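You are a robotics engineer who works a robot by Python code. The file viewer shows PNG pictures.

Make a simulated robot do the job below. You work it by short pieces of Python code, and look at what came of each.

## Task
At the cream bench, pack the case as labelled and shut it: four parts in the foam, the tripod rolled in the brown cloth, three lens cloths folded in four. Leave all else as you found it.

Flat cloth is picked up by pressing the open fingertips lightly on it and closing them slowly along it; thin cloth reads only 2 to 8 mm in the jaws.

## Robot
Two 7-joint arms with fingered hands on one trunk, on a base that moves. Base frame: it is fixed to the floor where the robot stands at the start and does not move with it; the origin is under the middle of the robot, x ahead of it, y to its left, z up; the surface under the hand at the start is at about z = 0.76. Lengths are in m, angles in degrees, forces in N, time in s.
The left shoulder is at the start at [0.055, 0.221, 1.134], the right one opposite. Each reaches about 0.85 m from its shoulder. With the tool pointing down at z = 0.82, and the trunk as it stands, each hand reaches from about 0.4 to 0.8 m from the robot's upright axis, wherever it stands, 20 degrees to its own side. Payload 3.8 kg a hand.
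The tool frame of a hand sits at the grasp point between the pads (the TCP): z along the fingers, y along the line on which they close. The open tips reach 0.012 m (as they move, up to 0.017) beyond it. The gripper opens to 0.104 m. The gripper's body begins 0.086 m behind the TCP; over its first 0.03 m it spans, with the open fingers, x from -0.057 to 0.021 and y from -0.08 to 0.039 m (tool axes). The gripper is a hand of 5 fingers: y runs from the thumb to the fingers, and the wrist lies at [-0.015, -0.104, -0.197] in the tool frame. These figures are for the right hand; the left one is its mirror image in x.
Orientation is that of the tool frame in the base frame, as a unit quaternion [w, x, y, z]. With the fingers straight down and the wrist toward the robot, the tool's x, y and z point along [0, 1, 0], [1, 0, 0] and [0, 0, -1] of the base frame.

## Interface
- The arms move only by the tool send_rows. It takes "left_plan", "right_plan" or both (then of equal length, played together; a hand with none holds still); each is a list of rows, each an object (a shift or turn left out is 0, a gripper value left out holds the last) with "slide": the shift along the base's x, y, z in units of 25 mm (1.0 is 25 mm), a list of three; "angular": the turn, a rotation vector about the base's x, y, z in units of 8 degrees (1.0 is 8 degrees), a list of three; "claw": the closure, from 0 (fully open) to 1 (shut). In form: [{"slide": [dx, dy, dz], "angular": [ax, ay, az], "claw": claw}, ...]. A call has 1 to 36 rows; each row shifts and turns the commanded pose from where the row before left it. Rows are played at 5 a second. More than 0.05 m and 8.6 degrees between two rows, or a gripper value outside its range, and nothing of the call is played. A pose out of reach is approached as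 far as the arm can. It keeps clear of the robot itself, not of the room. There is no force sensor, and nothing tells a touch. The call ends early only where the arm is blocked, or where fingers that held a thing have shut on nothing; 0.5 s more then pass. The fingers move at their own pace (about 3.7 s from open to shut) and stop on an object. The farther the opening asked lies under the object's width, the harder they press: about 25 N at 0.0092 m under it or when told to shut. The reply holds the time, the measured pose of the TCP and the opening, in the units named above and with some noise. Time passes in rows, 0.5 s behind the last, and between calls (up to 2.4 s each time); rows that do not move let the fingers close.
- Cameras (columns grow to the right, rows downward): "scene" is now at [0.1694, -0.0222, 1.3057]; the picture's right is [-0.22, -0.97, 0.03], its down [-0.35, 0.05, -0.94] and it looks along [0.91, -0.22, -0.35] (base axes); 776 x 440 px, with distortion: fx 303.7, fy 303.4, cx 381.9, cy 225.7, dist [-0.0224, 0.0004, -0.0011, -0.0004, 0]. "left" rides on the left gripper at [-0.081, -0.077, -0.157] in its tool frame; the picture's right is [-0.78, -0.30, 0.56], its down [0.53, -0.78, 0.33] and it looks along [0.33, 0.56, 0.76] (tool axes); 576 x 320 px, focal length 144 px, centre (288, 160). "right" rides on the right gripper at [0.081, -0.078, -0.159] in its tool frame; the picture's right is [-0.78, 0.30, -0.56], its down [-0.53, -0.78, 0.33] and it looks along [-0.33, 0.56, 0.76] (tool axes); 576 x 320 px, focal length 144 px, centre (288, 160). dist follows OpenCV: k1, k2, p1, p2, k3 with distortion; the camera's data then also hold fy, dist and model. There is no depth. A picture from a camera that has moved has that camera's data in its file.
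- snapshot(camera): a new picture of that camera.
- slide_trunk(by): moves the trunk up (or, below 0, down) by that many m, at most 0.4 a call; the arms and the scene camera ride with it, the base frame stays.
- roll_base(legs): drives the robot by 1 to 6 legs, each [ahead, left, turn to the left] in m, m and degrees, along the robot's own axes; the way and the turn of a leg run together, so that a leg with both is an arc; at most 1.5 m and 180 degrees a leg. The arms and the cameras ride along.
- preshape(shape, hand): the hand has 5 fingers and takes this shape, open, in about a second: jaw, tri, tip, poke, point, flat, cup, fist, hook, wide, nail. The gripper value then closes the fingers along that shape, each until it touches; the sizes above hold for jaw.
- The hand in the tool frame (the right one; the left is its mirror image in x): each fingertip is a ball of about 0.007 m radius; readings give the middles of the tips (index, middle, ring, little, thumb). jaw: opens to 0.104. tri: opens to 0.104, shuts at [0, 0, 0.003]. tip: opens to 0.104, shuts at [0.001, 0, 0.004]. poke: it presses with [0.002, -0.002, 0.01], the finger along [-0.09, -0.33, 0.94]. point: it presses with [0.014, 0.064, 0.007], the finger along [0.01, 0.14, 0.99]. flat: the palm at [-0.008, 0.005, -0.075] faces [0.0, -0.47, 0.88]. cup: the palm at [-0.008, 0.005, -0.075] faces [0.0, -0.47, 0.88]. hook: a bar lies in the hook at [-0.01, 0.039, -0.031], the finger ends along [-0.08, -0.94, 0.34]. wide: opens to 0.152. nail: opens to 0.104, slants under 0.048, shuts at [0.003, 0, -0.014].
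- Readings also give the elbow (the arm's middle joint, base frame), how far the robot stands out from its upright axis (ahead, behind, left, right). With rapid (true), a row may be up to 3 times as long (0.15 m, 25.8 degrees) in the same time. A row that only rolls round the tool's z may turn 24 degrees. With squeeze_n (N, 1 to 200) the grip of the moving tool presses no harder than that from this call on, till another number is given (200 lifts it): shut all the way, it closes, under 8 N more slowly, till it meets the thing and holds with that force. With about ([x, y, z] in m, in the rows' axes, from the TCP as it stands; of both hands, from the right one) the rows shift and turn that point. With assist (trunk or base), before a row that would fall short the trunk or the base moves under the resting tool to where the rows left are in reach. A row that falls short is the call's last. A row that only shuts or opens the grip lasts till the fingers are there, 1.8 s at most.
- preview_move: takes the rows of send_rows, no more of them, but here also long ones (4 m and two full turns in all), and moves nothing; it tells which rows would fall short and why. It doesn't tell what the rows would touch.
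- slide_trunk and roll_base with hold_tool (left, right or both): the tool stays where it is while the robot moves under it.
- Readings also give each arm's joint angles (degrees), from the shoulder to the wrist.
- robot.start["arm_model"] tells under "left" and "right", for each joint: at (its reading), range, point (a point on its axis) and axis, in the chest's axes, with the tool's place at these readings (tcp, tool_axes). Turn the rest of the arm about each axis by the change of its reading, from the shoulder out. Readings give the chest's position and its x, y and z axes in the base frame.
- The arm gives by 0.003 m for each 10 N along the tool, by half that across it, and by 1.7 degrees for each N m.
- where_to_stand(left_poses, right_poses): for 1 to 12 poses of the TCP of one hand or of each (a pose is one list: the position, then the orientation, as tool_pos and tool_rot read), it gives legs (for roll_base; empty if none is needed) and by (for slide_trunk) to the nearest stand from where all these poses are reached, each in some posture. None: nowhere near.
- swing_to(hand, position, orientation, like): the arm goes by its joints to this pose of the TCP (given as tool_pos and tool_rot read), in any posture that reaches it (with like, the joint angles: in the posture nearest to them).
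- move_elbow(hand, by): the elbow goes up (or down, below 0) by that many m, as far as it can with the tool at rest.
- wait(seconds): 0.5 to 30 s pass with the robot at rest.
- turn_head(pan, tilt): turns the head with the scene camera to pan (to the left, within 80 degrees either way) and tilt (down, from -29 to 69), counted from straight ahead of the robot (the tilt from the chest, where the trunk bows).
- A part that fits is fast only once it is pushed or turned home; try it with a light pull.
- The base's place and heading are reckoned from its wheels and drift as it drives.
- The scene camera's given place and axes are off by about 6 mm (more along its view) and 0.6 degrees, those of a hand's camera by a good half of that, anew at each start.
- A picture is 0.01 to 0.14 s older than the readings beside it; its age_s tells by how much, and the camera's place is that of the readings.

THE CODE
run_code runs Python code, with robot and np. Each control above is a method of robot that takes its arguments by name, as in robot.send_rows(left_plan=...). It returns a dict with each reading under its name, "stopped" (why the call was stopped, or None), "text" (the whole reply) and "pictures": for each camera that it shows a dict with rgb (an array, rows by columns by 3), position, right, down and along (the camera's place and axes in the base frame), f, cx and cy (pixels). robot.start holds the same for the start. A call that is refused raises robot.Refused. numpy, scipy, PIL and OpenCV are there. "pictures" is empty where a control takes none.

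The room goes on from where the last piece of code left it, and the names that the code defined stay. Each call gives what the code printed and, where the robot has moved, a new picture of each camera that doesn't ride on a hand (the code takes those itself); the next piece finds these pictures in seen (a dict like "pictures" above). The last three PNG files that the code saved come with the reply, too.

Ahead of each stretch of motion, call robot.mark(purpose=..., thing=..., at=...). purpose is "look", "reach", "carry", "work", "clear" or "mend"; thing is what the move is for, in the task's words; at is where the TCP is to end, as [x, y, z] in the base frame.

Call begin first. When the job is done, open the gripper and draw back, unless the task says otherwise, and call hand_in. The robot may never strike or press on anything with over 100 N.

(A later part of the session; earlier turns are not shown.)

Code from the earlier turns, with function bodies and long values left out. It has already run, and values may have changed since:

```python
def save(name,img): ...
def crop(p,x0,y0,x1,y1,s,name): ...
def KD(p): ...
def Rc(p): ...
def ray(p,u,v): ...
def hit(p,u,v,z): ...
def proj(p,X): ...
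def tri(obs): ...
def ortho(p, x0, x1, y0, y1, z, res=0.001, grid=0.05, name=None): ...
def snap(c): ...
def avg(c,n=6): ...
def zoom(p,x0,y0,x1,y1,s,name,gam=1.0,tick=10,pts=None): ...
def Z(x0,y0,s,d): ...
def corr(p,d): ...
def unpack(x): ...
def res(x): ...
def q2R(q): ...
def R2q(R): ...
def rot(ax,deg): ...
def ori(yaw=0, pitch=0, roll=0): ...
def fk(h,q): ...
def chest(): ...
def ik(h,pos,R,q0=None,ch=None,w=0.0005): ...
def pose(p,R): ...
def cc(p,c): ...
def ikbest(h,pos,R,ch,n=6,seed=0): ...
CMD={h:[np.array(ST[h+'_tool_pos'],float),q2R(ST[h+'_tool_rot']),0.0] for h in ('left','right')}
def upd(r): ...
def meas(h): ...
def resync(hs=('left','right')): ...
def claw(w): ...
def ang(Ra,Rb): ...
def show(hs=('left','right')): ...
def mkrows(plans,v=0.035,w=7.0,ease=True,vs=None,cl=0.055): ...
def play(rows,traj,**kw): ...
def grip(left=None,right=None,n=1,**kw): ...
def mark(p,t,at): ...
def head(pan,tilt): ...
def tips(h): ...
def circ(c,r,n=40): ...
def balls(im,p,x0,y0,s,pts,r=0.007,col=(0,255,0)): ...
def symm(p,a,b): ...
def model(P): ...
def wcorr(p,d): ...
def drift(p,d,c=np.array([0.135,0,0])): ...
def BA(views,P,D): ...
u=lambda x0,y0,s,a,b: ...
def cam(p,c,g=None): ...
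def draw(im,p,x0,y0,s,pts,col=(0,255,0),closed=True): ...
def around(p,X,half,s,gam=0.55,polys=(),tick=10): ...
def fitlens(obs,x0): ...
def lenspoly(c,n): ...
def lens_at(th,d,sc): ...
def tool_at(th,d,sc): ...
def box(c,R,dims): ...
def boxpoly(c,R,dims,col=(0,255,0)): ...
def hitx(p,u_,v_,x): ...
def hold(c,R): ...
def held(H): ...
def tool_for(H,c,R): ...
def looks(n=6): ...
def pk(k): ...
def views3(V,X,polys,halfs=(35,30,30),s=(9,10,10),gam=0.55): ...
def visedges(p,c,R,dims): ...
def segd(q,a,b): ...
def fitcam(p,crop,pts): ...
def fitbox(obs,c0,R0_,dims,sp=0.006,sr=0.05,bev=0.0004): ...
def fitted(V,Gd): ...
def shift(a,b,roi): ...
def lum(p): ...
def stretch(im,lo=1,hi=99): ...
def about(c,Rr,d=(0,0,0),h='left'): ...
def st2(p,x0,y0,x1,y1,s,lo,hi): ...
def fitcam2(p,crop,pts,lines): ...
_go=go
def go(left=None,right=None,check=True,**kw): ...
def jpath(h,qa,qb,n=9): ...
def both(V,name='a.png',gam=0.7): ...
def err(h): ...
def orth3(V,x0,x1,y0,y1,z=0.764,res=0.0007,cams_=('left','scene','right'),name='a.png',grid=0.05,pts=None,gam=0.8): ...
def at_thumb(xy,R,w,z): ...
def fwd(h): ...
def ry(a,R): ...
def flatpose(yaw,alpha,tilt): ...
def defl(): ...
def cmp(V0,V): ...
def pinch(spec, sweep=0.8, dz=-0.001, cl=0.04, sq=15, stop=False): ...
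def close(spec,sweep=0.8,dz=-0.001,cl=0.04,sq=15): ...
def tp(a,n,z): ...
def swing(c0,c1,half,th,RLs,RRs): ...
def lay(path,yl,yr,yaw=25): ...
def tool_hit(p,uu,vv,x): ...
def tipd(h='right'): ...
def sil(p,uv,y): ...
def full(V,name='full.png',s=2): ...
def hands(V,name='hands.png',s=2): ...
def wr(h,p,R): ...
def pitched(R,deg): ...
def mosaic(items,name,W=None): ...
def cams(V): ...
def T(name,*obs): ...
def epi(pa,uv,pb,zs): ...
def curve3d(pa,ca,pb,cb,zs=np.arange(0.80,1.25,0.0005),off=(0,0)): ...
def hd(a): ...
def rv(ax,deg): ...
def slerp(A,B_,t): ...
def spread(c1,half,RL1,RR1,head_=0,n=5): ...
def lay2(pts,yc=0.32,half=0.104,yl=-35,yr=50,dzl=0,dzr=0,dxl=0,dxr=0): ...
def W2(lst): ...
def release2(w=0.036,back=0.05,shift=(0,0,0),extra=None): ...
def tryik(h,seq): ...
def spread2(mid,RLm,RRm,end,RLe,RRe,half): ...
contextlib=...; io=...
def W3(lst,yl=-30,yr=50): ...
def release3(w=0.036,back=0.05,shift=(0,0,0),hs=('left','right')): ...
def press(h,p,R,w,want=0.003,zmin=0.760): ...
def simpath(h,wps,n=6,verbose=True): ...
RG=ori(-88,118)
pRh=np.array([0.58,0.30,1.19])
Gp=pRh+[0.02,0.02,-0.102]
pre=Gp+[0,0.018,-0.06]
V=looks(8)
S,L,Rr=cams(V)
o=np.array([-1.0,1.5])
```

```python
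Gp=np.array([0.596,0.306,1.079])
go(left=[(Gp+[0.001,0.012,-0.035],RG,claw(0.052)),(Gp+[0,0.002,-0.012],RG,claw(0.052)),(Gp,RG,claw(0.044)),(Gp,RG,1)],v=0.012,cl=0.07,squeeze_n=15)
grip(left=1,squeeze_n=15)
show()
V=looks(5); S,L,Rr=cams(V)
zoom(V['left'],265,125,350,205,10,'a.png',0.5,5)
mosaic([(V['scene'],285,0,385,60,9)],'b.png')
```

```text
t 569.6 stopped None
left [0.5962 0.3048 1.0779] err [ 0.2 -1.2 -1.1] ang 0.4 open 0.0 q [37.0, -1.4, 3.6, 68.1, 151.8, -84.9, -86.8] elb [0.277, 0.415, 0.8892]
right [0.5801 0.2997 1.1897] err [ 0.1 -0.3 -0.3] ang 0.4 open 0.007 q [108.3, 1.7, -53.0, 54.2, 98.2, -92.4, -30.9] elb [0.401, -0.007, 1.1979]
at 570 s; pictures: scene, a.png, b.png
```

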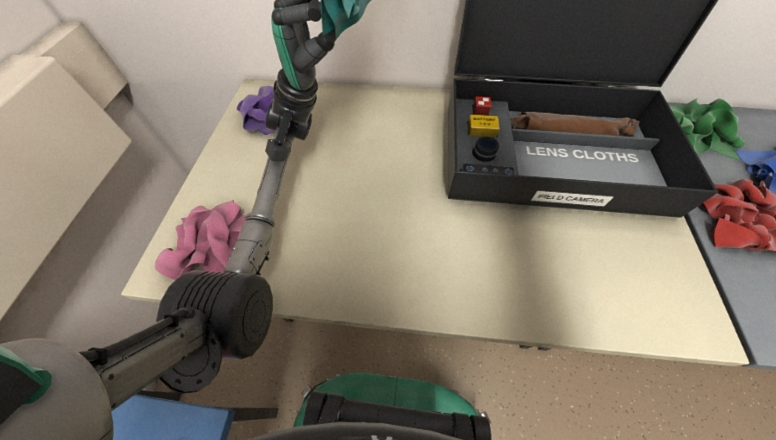

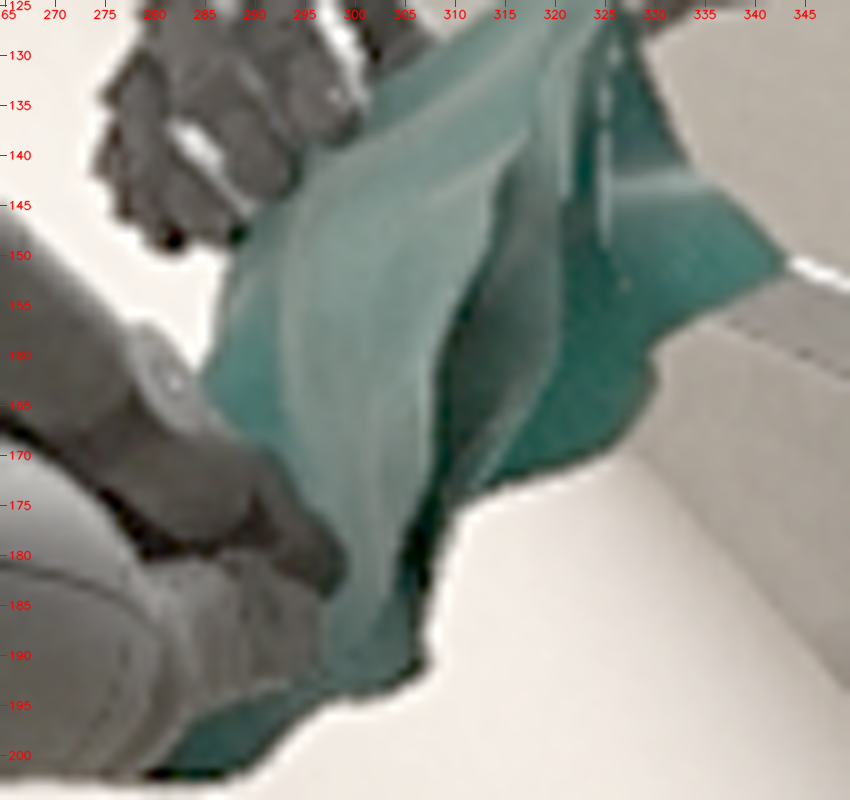

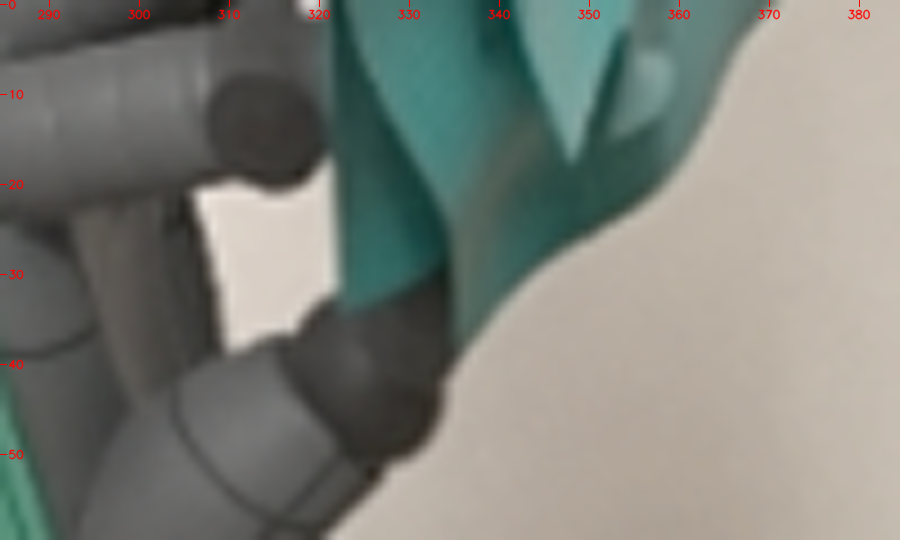

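```python
def pv(**kw):
    with contextlib.redirect_stdout(io.StringIO()): r=_go(pv=True,**kw)
    return r['text'].split('fingertips')[0][:500]
CMD['left'][2]=1
for yaw,pt in [(-88,138),(-88,132),(-75,135),(-100,138)]:
    RG2=ori(yaw,pt); G2=np.array([0.596,0.298,1.08])
    print(yaw,pt,pv(left=[(G2+[0,0.02,-0.03],slerp(RG,RG2,0.5),claw(0.03)),(G2+[0,0.006,-0.045],RG2,claw(0.052)),(G2,RG2,claw(0.05))],v=0.015),wr('left',G2+[0,0.006,-0.045],RG2))
```

```text
-88 138 every row is in reach
left  [0.6091 0.359  0.819 ]
-88 132 every row is in reach
left  [0.6083 0.3813 0.8259]
-75 135 every row is in reach
left  [0.5935 0.3714 0.8222]
-100 138 every row is in reach
left  [0.6202 0.3551 0.819 ]
at 572 s; pictures: scene
```

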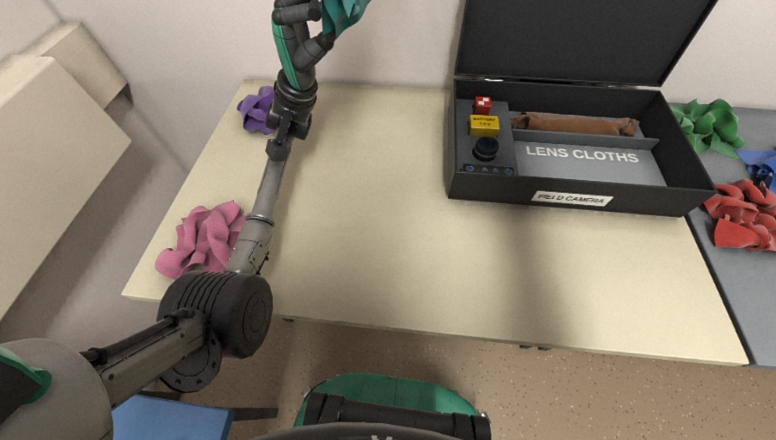

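```python
RG=ori(-88,138)
pl=CMD['left'][0].copy()
go(left=[(pl+[0,0.012,-0.008],ori(-88,126),claw(0.012)),(np.array([0.596,0.308,1.062]),RG,claw(0.052))],
   right=[(pRh+[-0.003,-0.002,0.025],ori(90,6),1),(pRh+[-0.005,-0.002,0.04],ori(90,10),1)],v=0.012,w=6,cl=0.09)
show()
V=looks(6); S,L,Rr=cams(V)
zoom(V['left'],260,125,350,225,10,'a.png',0.5,5)
mosaic([(V['scene'],285,0,385,60,9)],'b.png'); print(proj(S,tips('left')))
```

```text
t 576.1 stopped None
left [0.5962 0.3061 1.061 ] err [ 0.2 -1.9 -1. ] ang 0.7 open 0.0464 q [38.6, -9.1, 3.9, 56.7, 164.9, -93.1, -94.2] elb [0.282, 0.376, 0.8959]
right [0.5752 0.2978 1.2303] err [ 0.2 -0.2  0.3] ang 0.3 open 0.007 q [109.2, 3.1, -48.4, 54.7, 100.4, -90.9, -29.9] elb [0.4002, -0.0149, 1.2041]
[[325.4689  -7.0797]
 [327.966  -13.4359]
 [328.2896 -17.2428]
 [323.916  -13.8173]
 [370.0772  34.3107]]
at 576 s; pictures: scene, a.png, b.png
```

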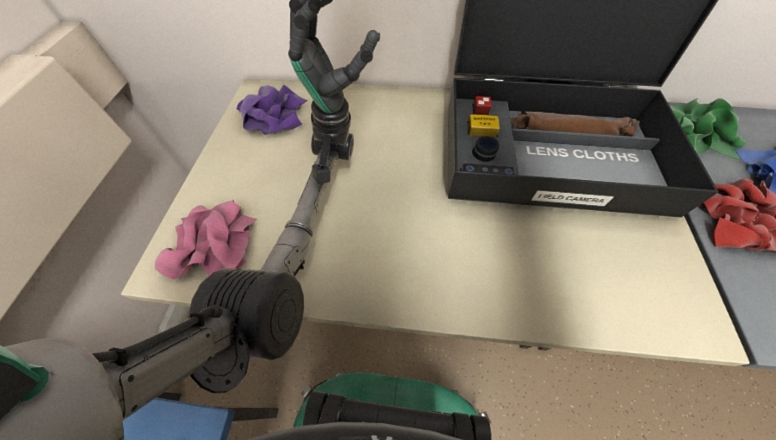

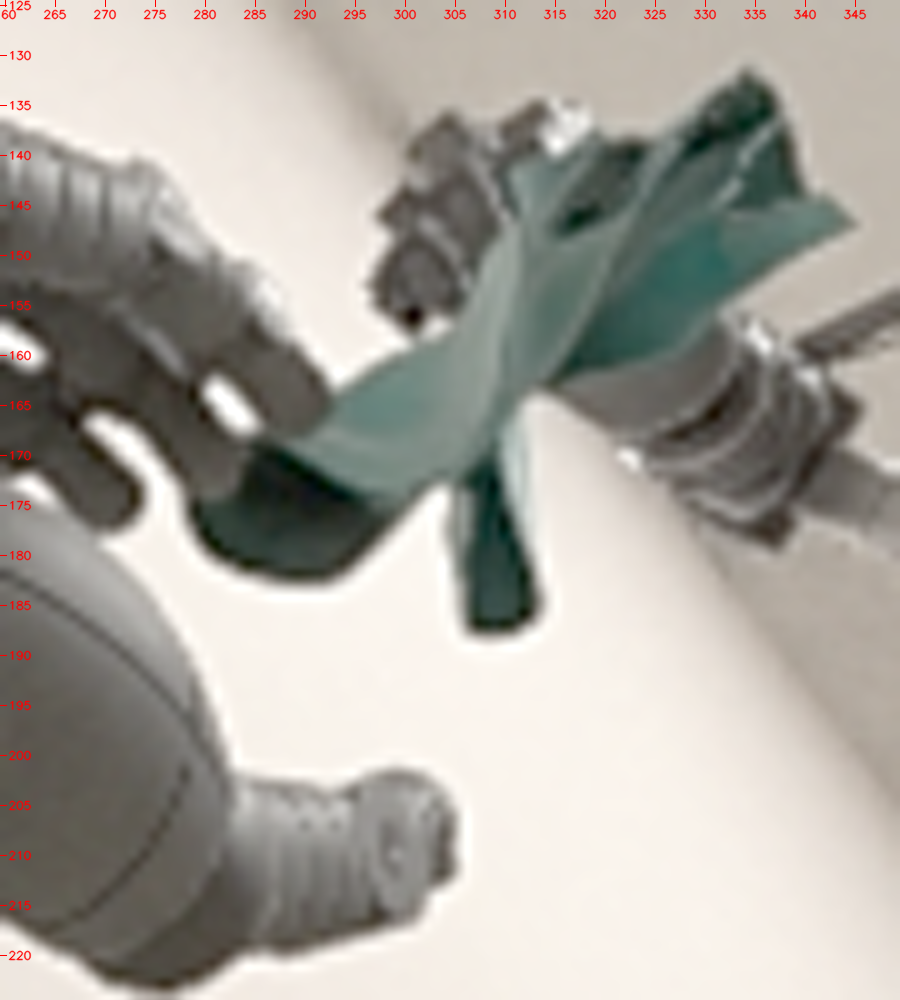

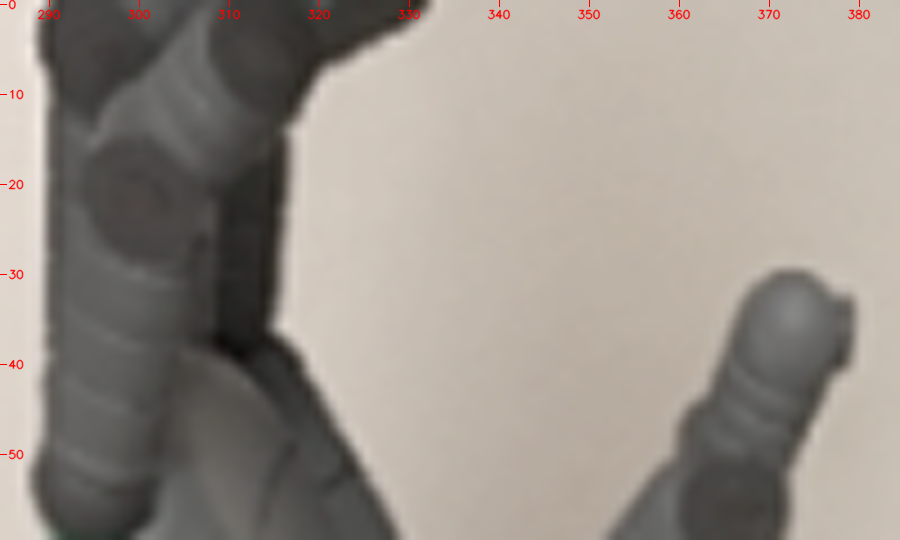

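```python
V=looks(6); S,L,Rr=cams(V)
zoom(V['left'],260,125,350,225,10,'a.png',0.5,5)
for uv,z in [((311,141),1.10),((315,149),1.093),((310,160),1.097),((307,169),1.10),((302,173),1.103),((297,175),1.106),((288,170),1.11),((290,183),1.11),((279,176),1.113)]:
    print(uv,hit(L,*uv,z).round(3))
print(tips('left'))
```

```text
(311, 141) [0.546 0.335 1.1  ]
(315, 149) [0.547 0.323 1.093]
(310, 160) [0.564 0.313 1.097]
(307, 169) [0.577 0.303 1.1  ]
(302, 173) [0.589 0.301 1.103]
(297, 175) [0.599 0.302 1.106]
(288, 170) [0.608 0.318 1.11 ]
(290, 183) [0.621 0.297 1.11 ]
(279, 176) [0.63  0.318 1.113]
[[0.5899 0.3267 1.0863]
 [0.6062 0.3276 1.0863]
 [0.6236 0.3318 1.0837]
 [0.637  0.3418 1.0751]
 [0.5973 0.2802 1.0406]]
at 576 s; pictures: a.png
```

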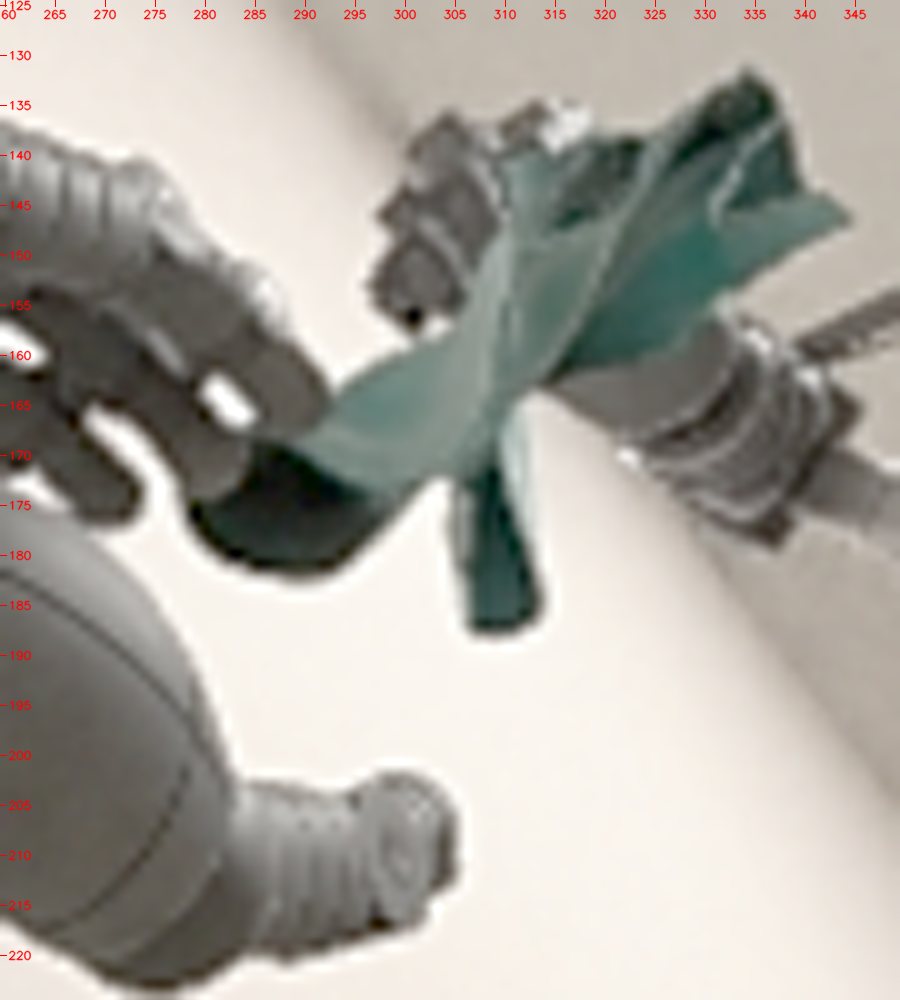

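```python
pr,Rq,_=CMD['right']
go(right=[(pr+[0.007,0.001,-0.066],Rq,1)],v=0.012)
show(['right'])
V=looks(5); S,L,Rr=cams(V)
zoom(V['left'],260,135,350,230,9,'a.png',0.5,5)
mosaic([(V['scene'],285,0,395,70,9)],'b.png')
```

```text
t 578.0 stopped None
right [0.5829 0.2989 1.1638] err [ 0.9 -0.1 -0.2] ang 0.3 open 0.007 q [100.4, 7.3, -51.3, 64.4, 98.9, -85.7, -30.0] elb [0.4071, -0.0361, 1.1591]
at 578 s; pictures: scene, a.png, b.png
```

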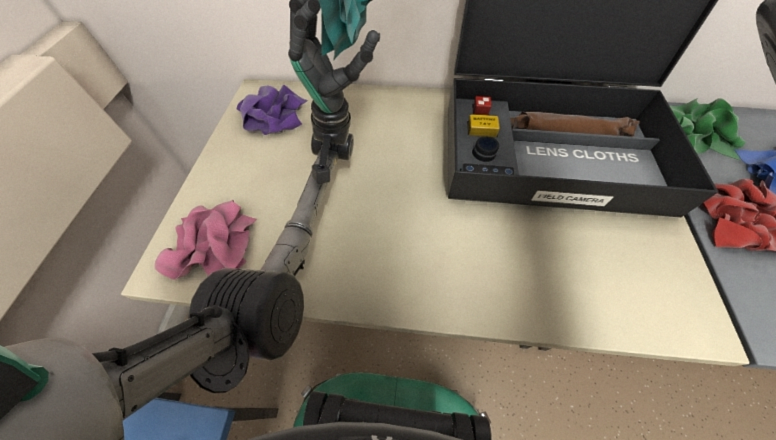

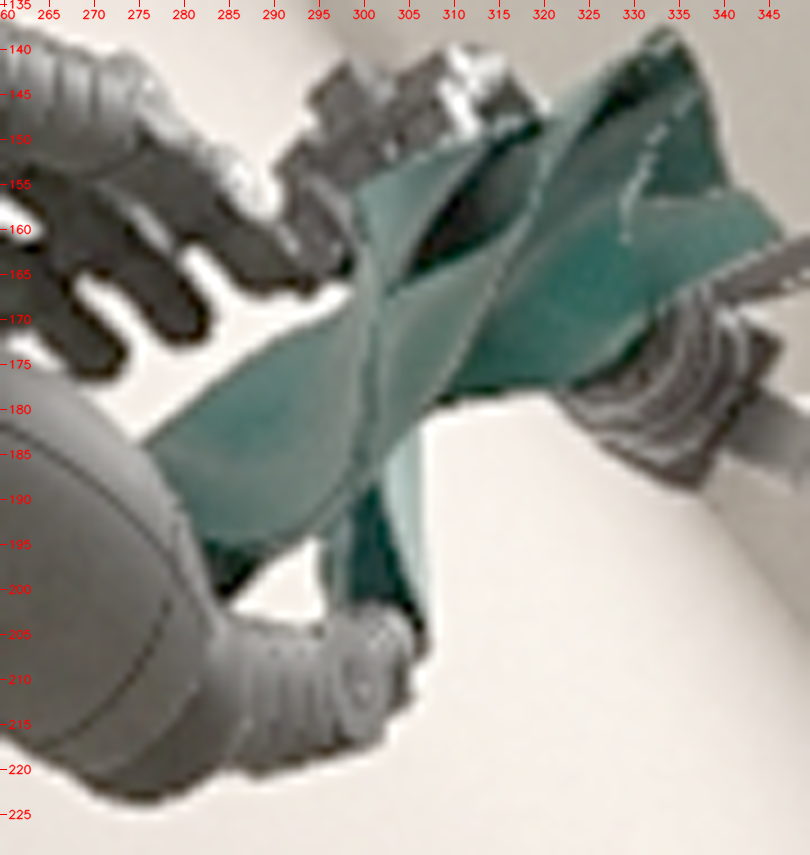

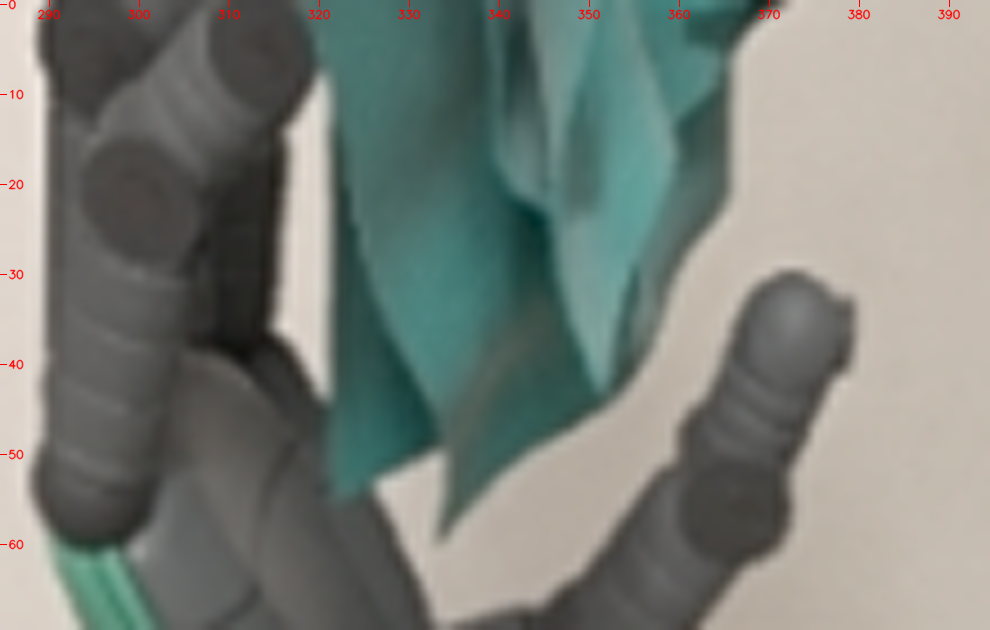

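```python
pl,Rl,_=CMD['left']
go(left=[(pl,Rl,1)],cl=0.07,squeeze_n=15); grip(left=1,squeeze_n=15)
show()
V=looks(5); S,L,Rr=cams(V)
zoom(V['left'],260,135,350,230,9,'a.png',0.5,5)
mosaic([(V['scene'],285,0,395,70,9)],'b.png')
```

```text
t 582.0 stopped None
left [0.5962 0.3061 1.0611] err [ 0.2 -1.9 -0.9] ang 0.7 open 0.0101 q [38.6, -9.0, 3.8, 56.7, 164.8, -93.1, -94.2] elb [0.282, 0.376, 0.8959]
right [0.5828 0.2989 1.1641] err [ 0.8 -0.1  0.1] ang 0.3 open 0.007 q [100.5, 7.3, -51.3, 64.4, 98.9, -85.7, -30.0] elb [0.4071, -0.0361, 1.1591]
at 582 s; pictures: scene, a.png, b.png
```

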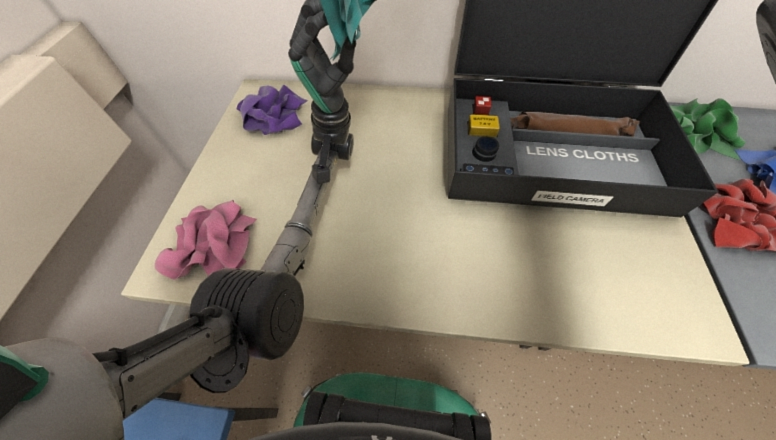

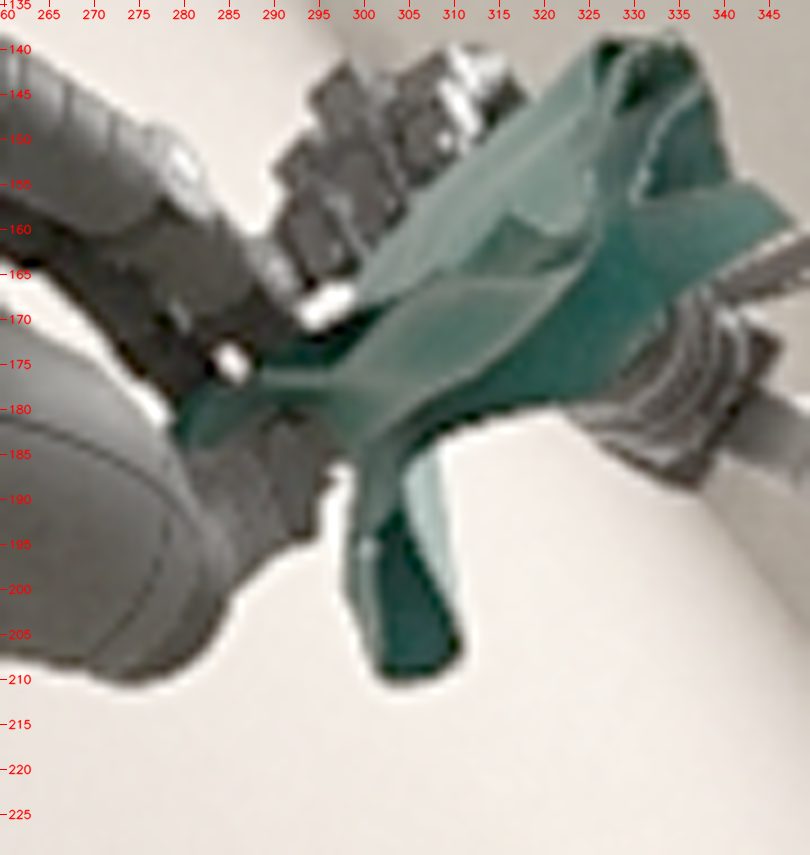

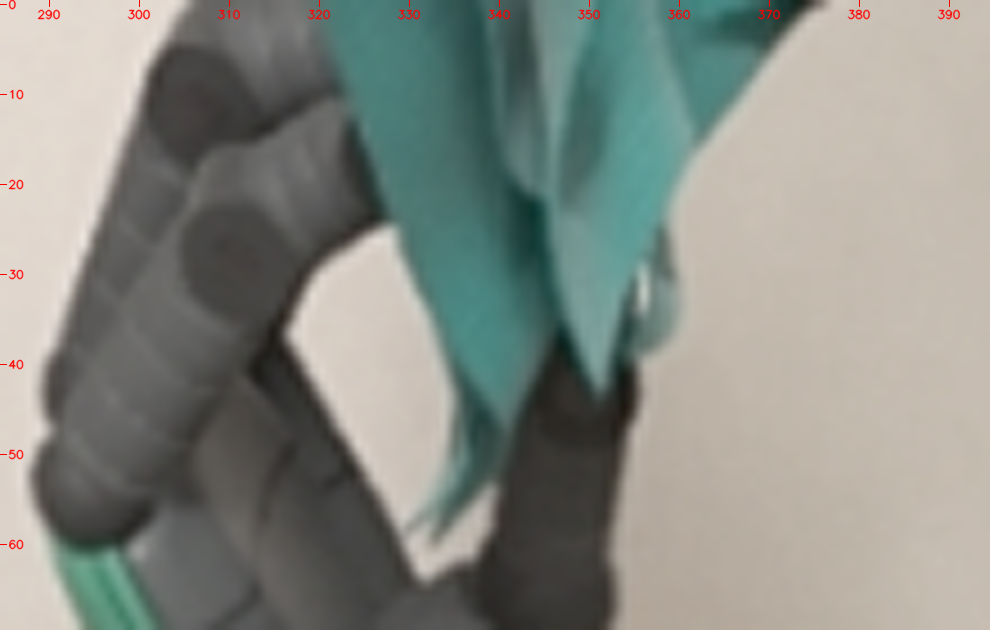

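```python
WL=[(np.array([0.596,0.335,1.075]),ori(-88,105),1),(np.array([0.596,0.365,1.10]),ori(-86,70),1),(np.array([0.596,0.367,1.11]),ori(-84,60),1),(np.array([0.596,0.355,1.12]),ori(-70,42),1),(np.array([0.585,0.30,1.09]),ori(-35,22),1),(np.array([0.53,0.265,1.04]),ori(-3,8),1)]
WR=[(np.array([0.584,0.275,1.15]),ori(90,12),1),(np.array([0.584,0.272,1.08]),ori(90,22),1),(np.array([0.584,0.268,1.075]),ori(90,24),claw(0.04)),(np.array([0.575,0.20,1.10]),ori(78,24),claw(0.045)),(np.array([0.57,0.10,1.03]),ori(55,22),claw(0.05)),(np.array([0.57,0.04,0.94]),ori(40,20),claw(0.05))]
print(pv(left=WL,right=WR,v=0.025,w=8,cl=0.09))
```

```text
every row is in reach
left
at 582 s; pictures: scene
```

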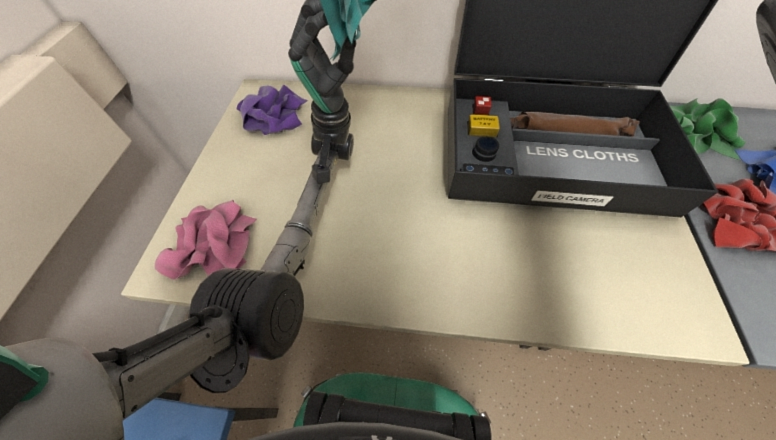

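```python
mark('mend','lens cloth (teal)',WL[-1][0].tolist())
go(left=WL,right=WR,v=0.025,w=8,cl=0.09)
show()
V=looks(5); S,L,Rr=cams(V)
full(V); hands(V)
```

```text
t 587.9 stopped None
left [0.5306 0.2632 1.0398] err [ 0.6 -1.8 -0.2] ang 0.4 open 0.0051 q [79.1, 35.1, -54.0, 127.4, 44.0, -106.6, 65.2] elb [0.3569, 0.5689, 1.0629]
right [0.5704 0.0398 0.9399] err [ 0.4 -0.2 -0.1] ang 0.4 open 0.0488 q [45.3, 70.1, -39.1, 124.2, 68.7, -41.3, 8.5] elb [0.2041, -0.2898, 1.052]
at 588 s; pictures: scene, full.png, hands.png
```

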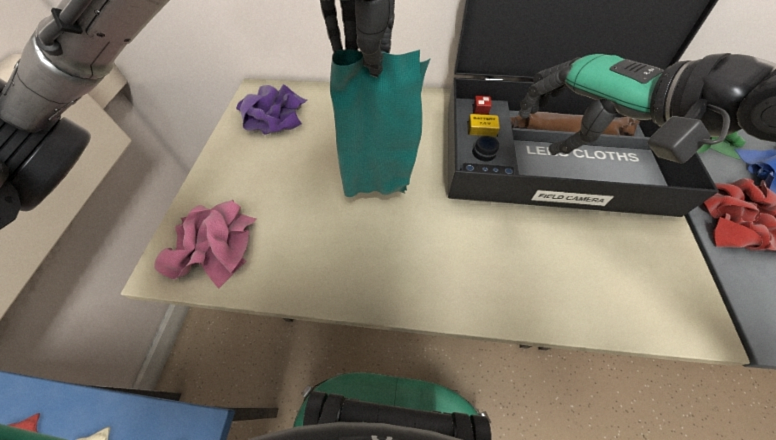

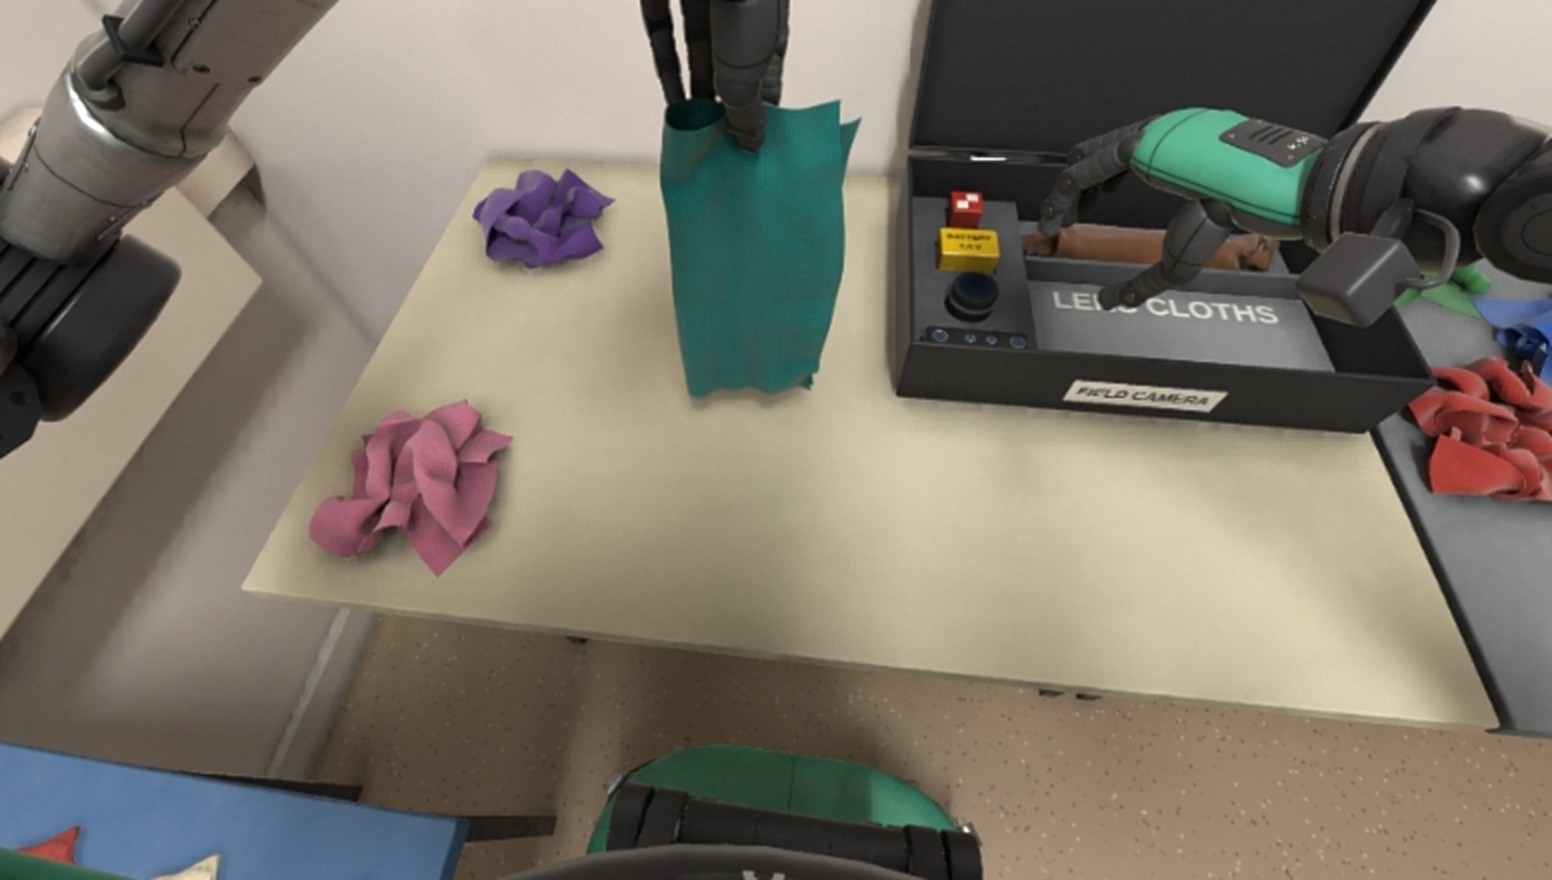

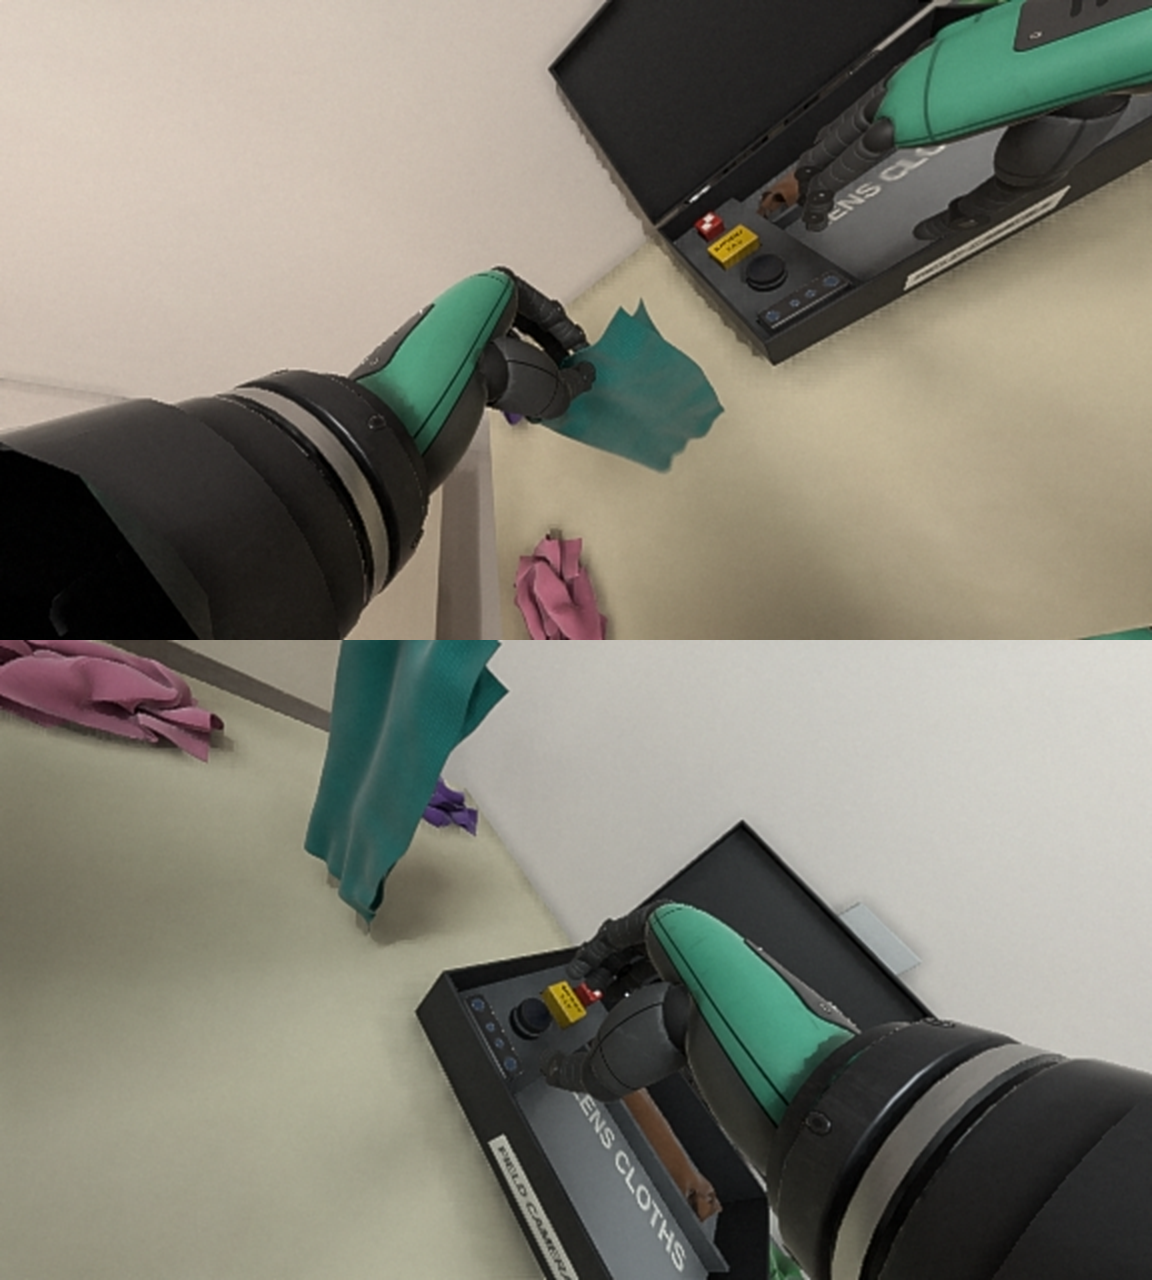

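```python
V=looks(5); S,L,Rr=cams(V)
mosaic([(V['scene'],315,30,445,210,5),(V['left'],265,135,375,245,6),(V['right'],140,0,265,160,5)],'a.png')
```

```text
at 590 s; pictures: a.png
```

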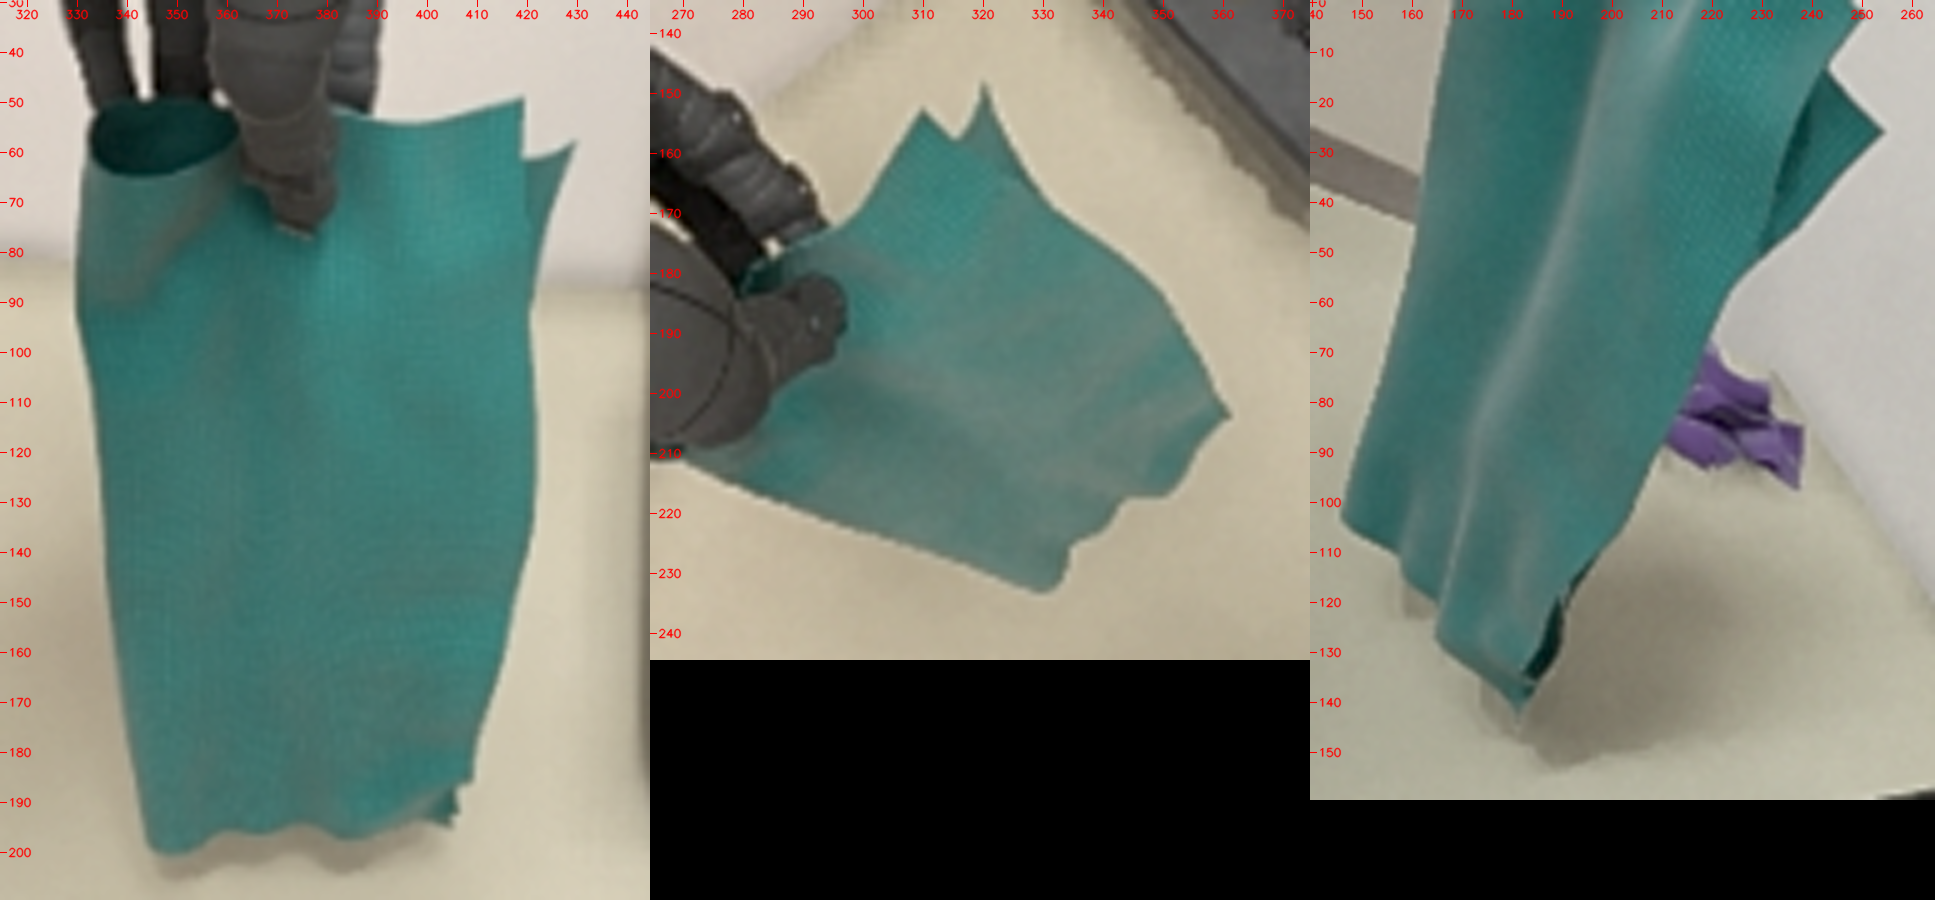

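```python
tcp=meas('left')[0]
for nm,obs in [('top inner',[(S,419,49.5),(L,310,152.5)]),('top outer',[(S,430,58),(L,320,148.5),(Rr,254,26)]),('bot L',[(S,345,200),(L,331,233),(Rr,146,104)]),('bot R',[(S,405,195),(L,361,204),(Rr,181,142)])]:
    p_=T(nm,*obs); print('   rel',(p_-tcp).round(3))
print(hitx(S,332,56,0.53) if 'hitx' in globals() else '')
WL=[(np.array([x,0.265,z]),ori(-3,pt),1) for x,z,pt in [(0.52,1.0,6),(0.545,0.972,8),(0.615,0.915,14),(0.68,0.86,22)]]
mark('work','lens cloth (teal)',WL[-1][0].tolist())
go(left=WL,v=0.022)
show(['left'])
V=looks(4); S,L,Rr=cams(V)
mosaic([(V['scene'],310,90,450,230,5),(V['right'],110,0,260,170,5)],'b.png'); orth3(V,0.46,0.76,0.15,0.38,z=0.766,res=0.0006,name='a.png')
```

```text
top inner [0.5481 0.2177 1.0514] [[-0.3, -0.2], [0.3, -0.1]]
   rel [ 0.018 -0.045  0.012]
top outer [0.5543 0.2052 1.039 ] [[-0.8, -0.0], [0.6, -0.2], [0.2, -0.1]]
   rel [ 0.024 -0.058 -0.001]
bot L [0.5086 0.3219 0.805 ] [[0.8, 1.2], [-0.4, 0.2], [1.0, -0.4]]
   rel [-0.022  0.059 -0.235]
bot R [0.5344 0.2213 0.8076] [[-0.2, -1.0], [0.3, 0.7], [0.2, 0.6]]
   rel [ 0.004 -0.042 -0.232]
[0.53   0.3115 1.049 ]
t 592.7 stopped None
left [0.6805 0.2631 0.8589] err [ 0.5 -1.9 -1.1] ang 0.4 open 0.0055 q [64.0, 34.0, -70.0, 101.7, 8.8, -66.1, 68.2] elb [0.3299, 0.5612, 0.993]
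at 593 s; pictures: scene, b.png, a.png
```

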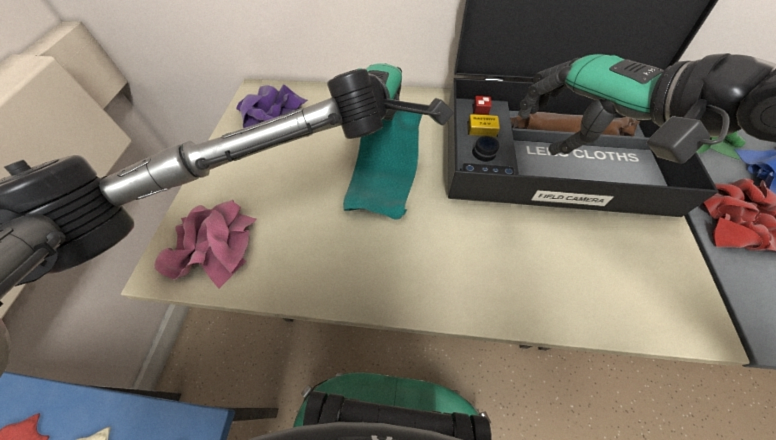

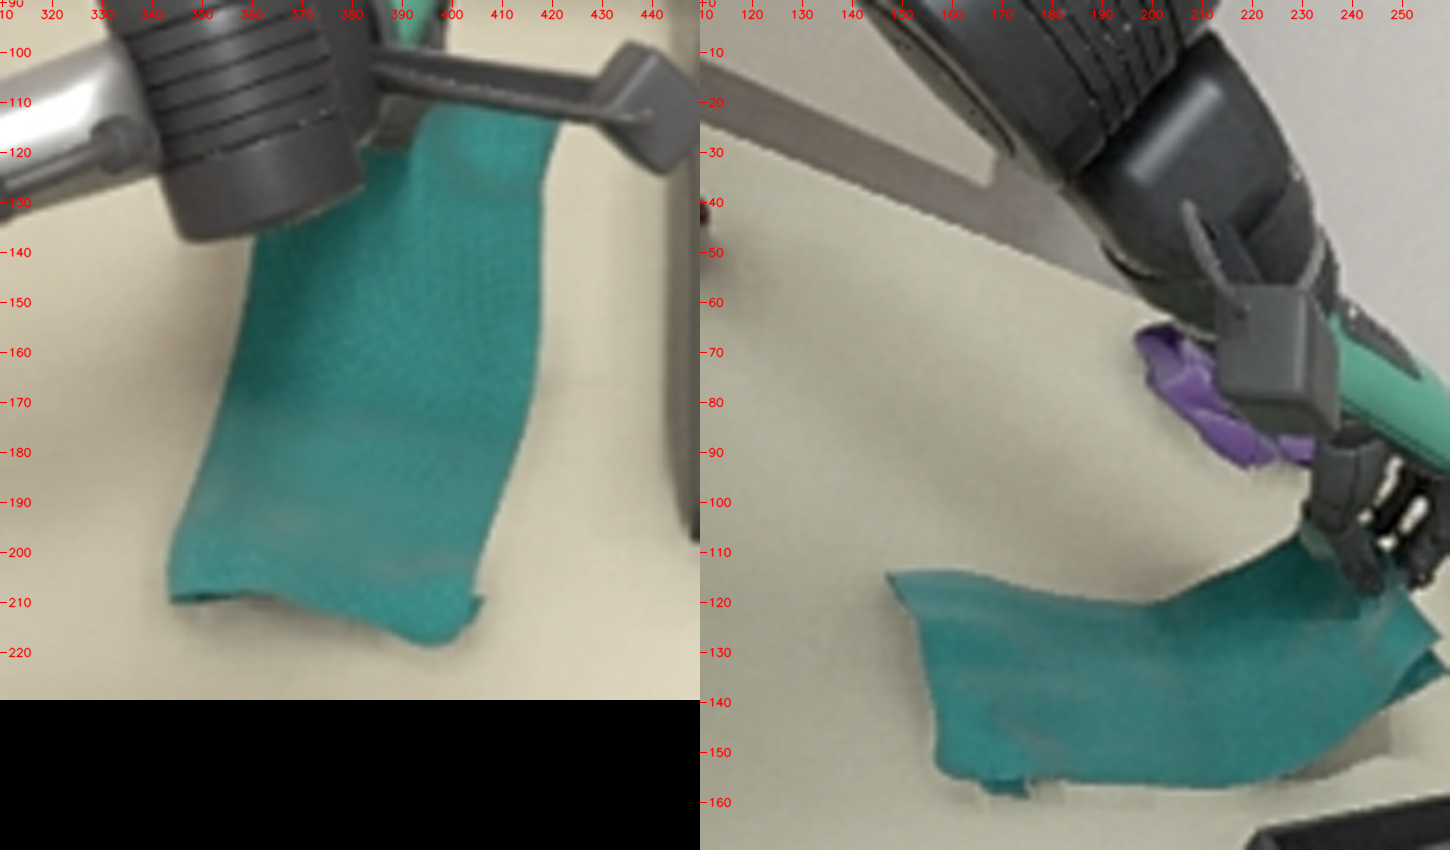

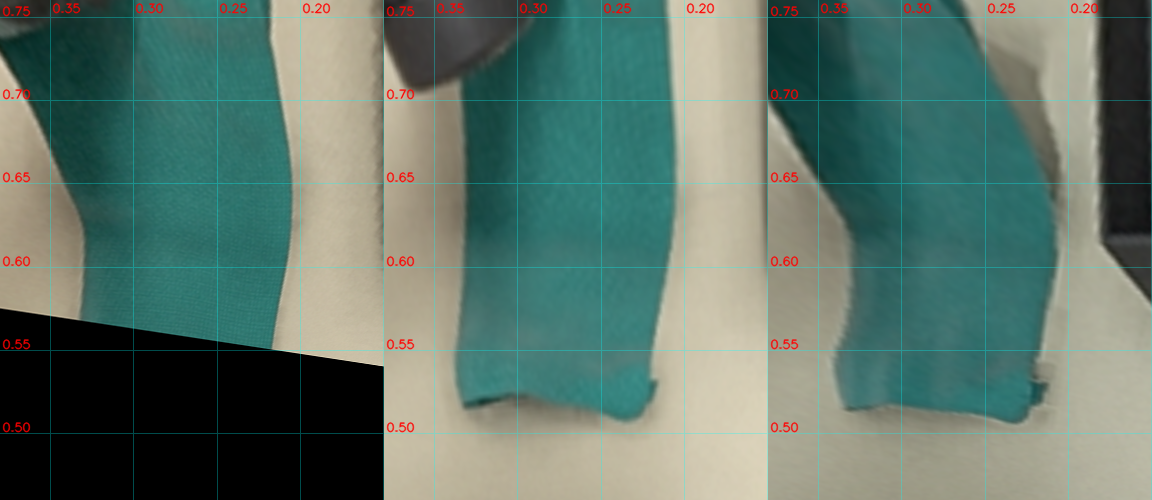

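```python
WL=[(np.array([x,y,z]),ori(-6,pt),1) for x,y,z,pt in [(0.675,0.266,0.838,27),(0.62,0.271,0.832,36),(0.565,0.277,0.818,40),(0.532,0.281,0.799,40)]]
mark('work','lens cloth (teal)',WL[-1][0].tolist())
go(left=WL,v=0.015)
show(['left'])
V=looks(4); S,L,Rr=cams(V)
mosaic([(V['scene'],310,130,450,240,5),(V['right'],110,60,250,180,5),(V['left'],260,130,370,240,5)],'b.png'); orth3(V,0.46,0.70,0.17,0.38,z=0.768,res=0.0005,name='a.png')
```

```text
t 595.8 stopped None
left [0.5322 0.2797 0.798 ] err [ 0.2 -1.3 -1. ] ang 0.5 open 0.0055 q [39.2, 48.7, -79.3, 123.9, -40.4, -68.2, 92.9] elb [0.226, 0.6201, 0.95]
at 596 s; pictures: scene, b.png, a.png
```

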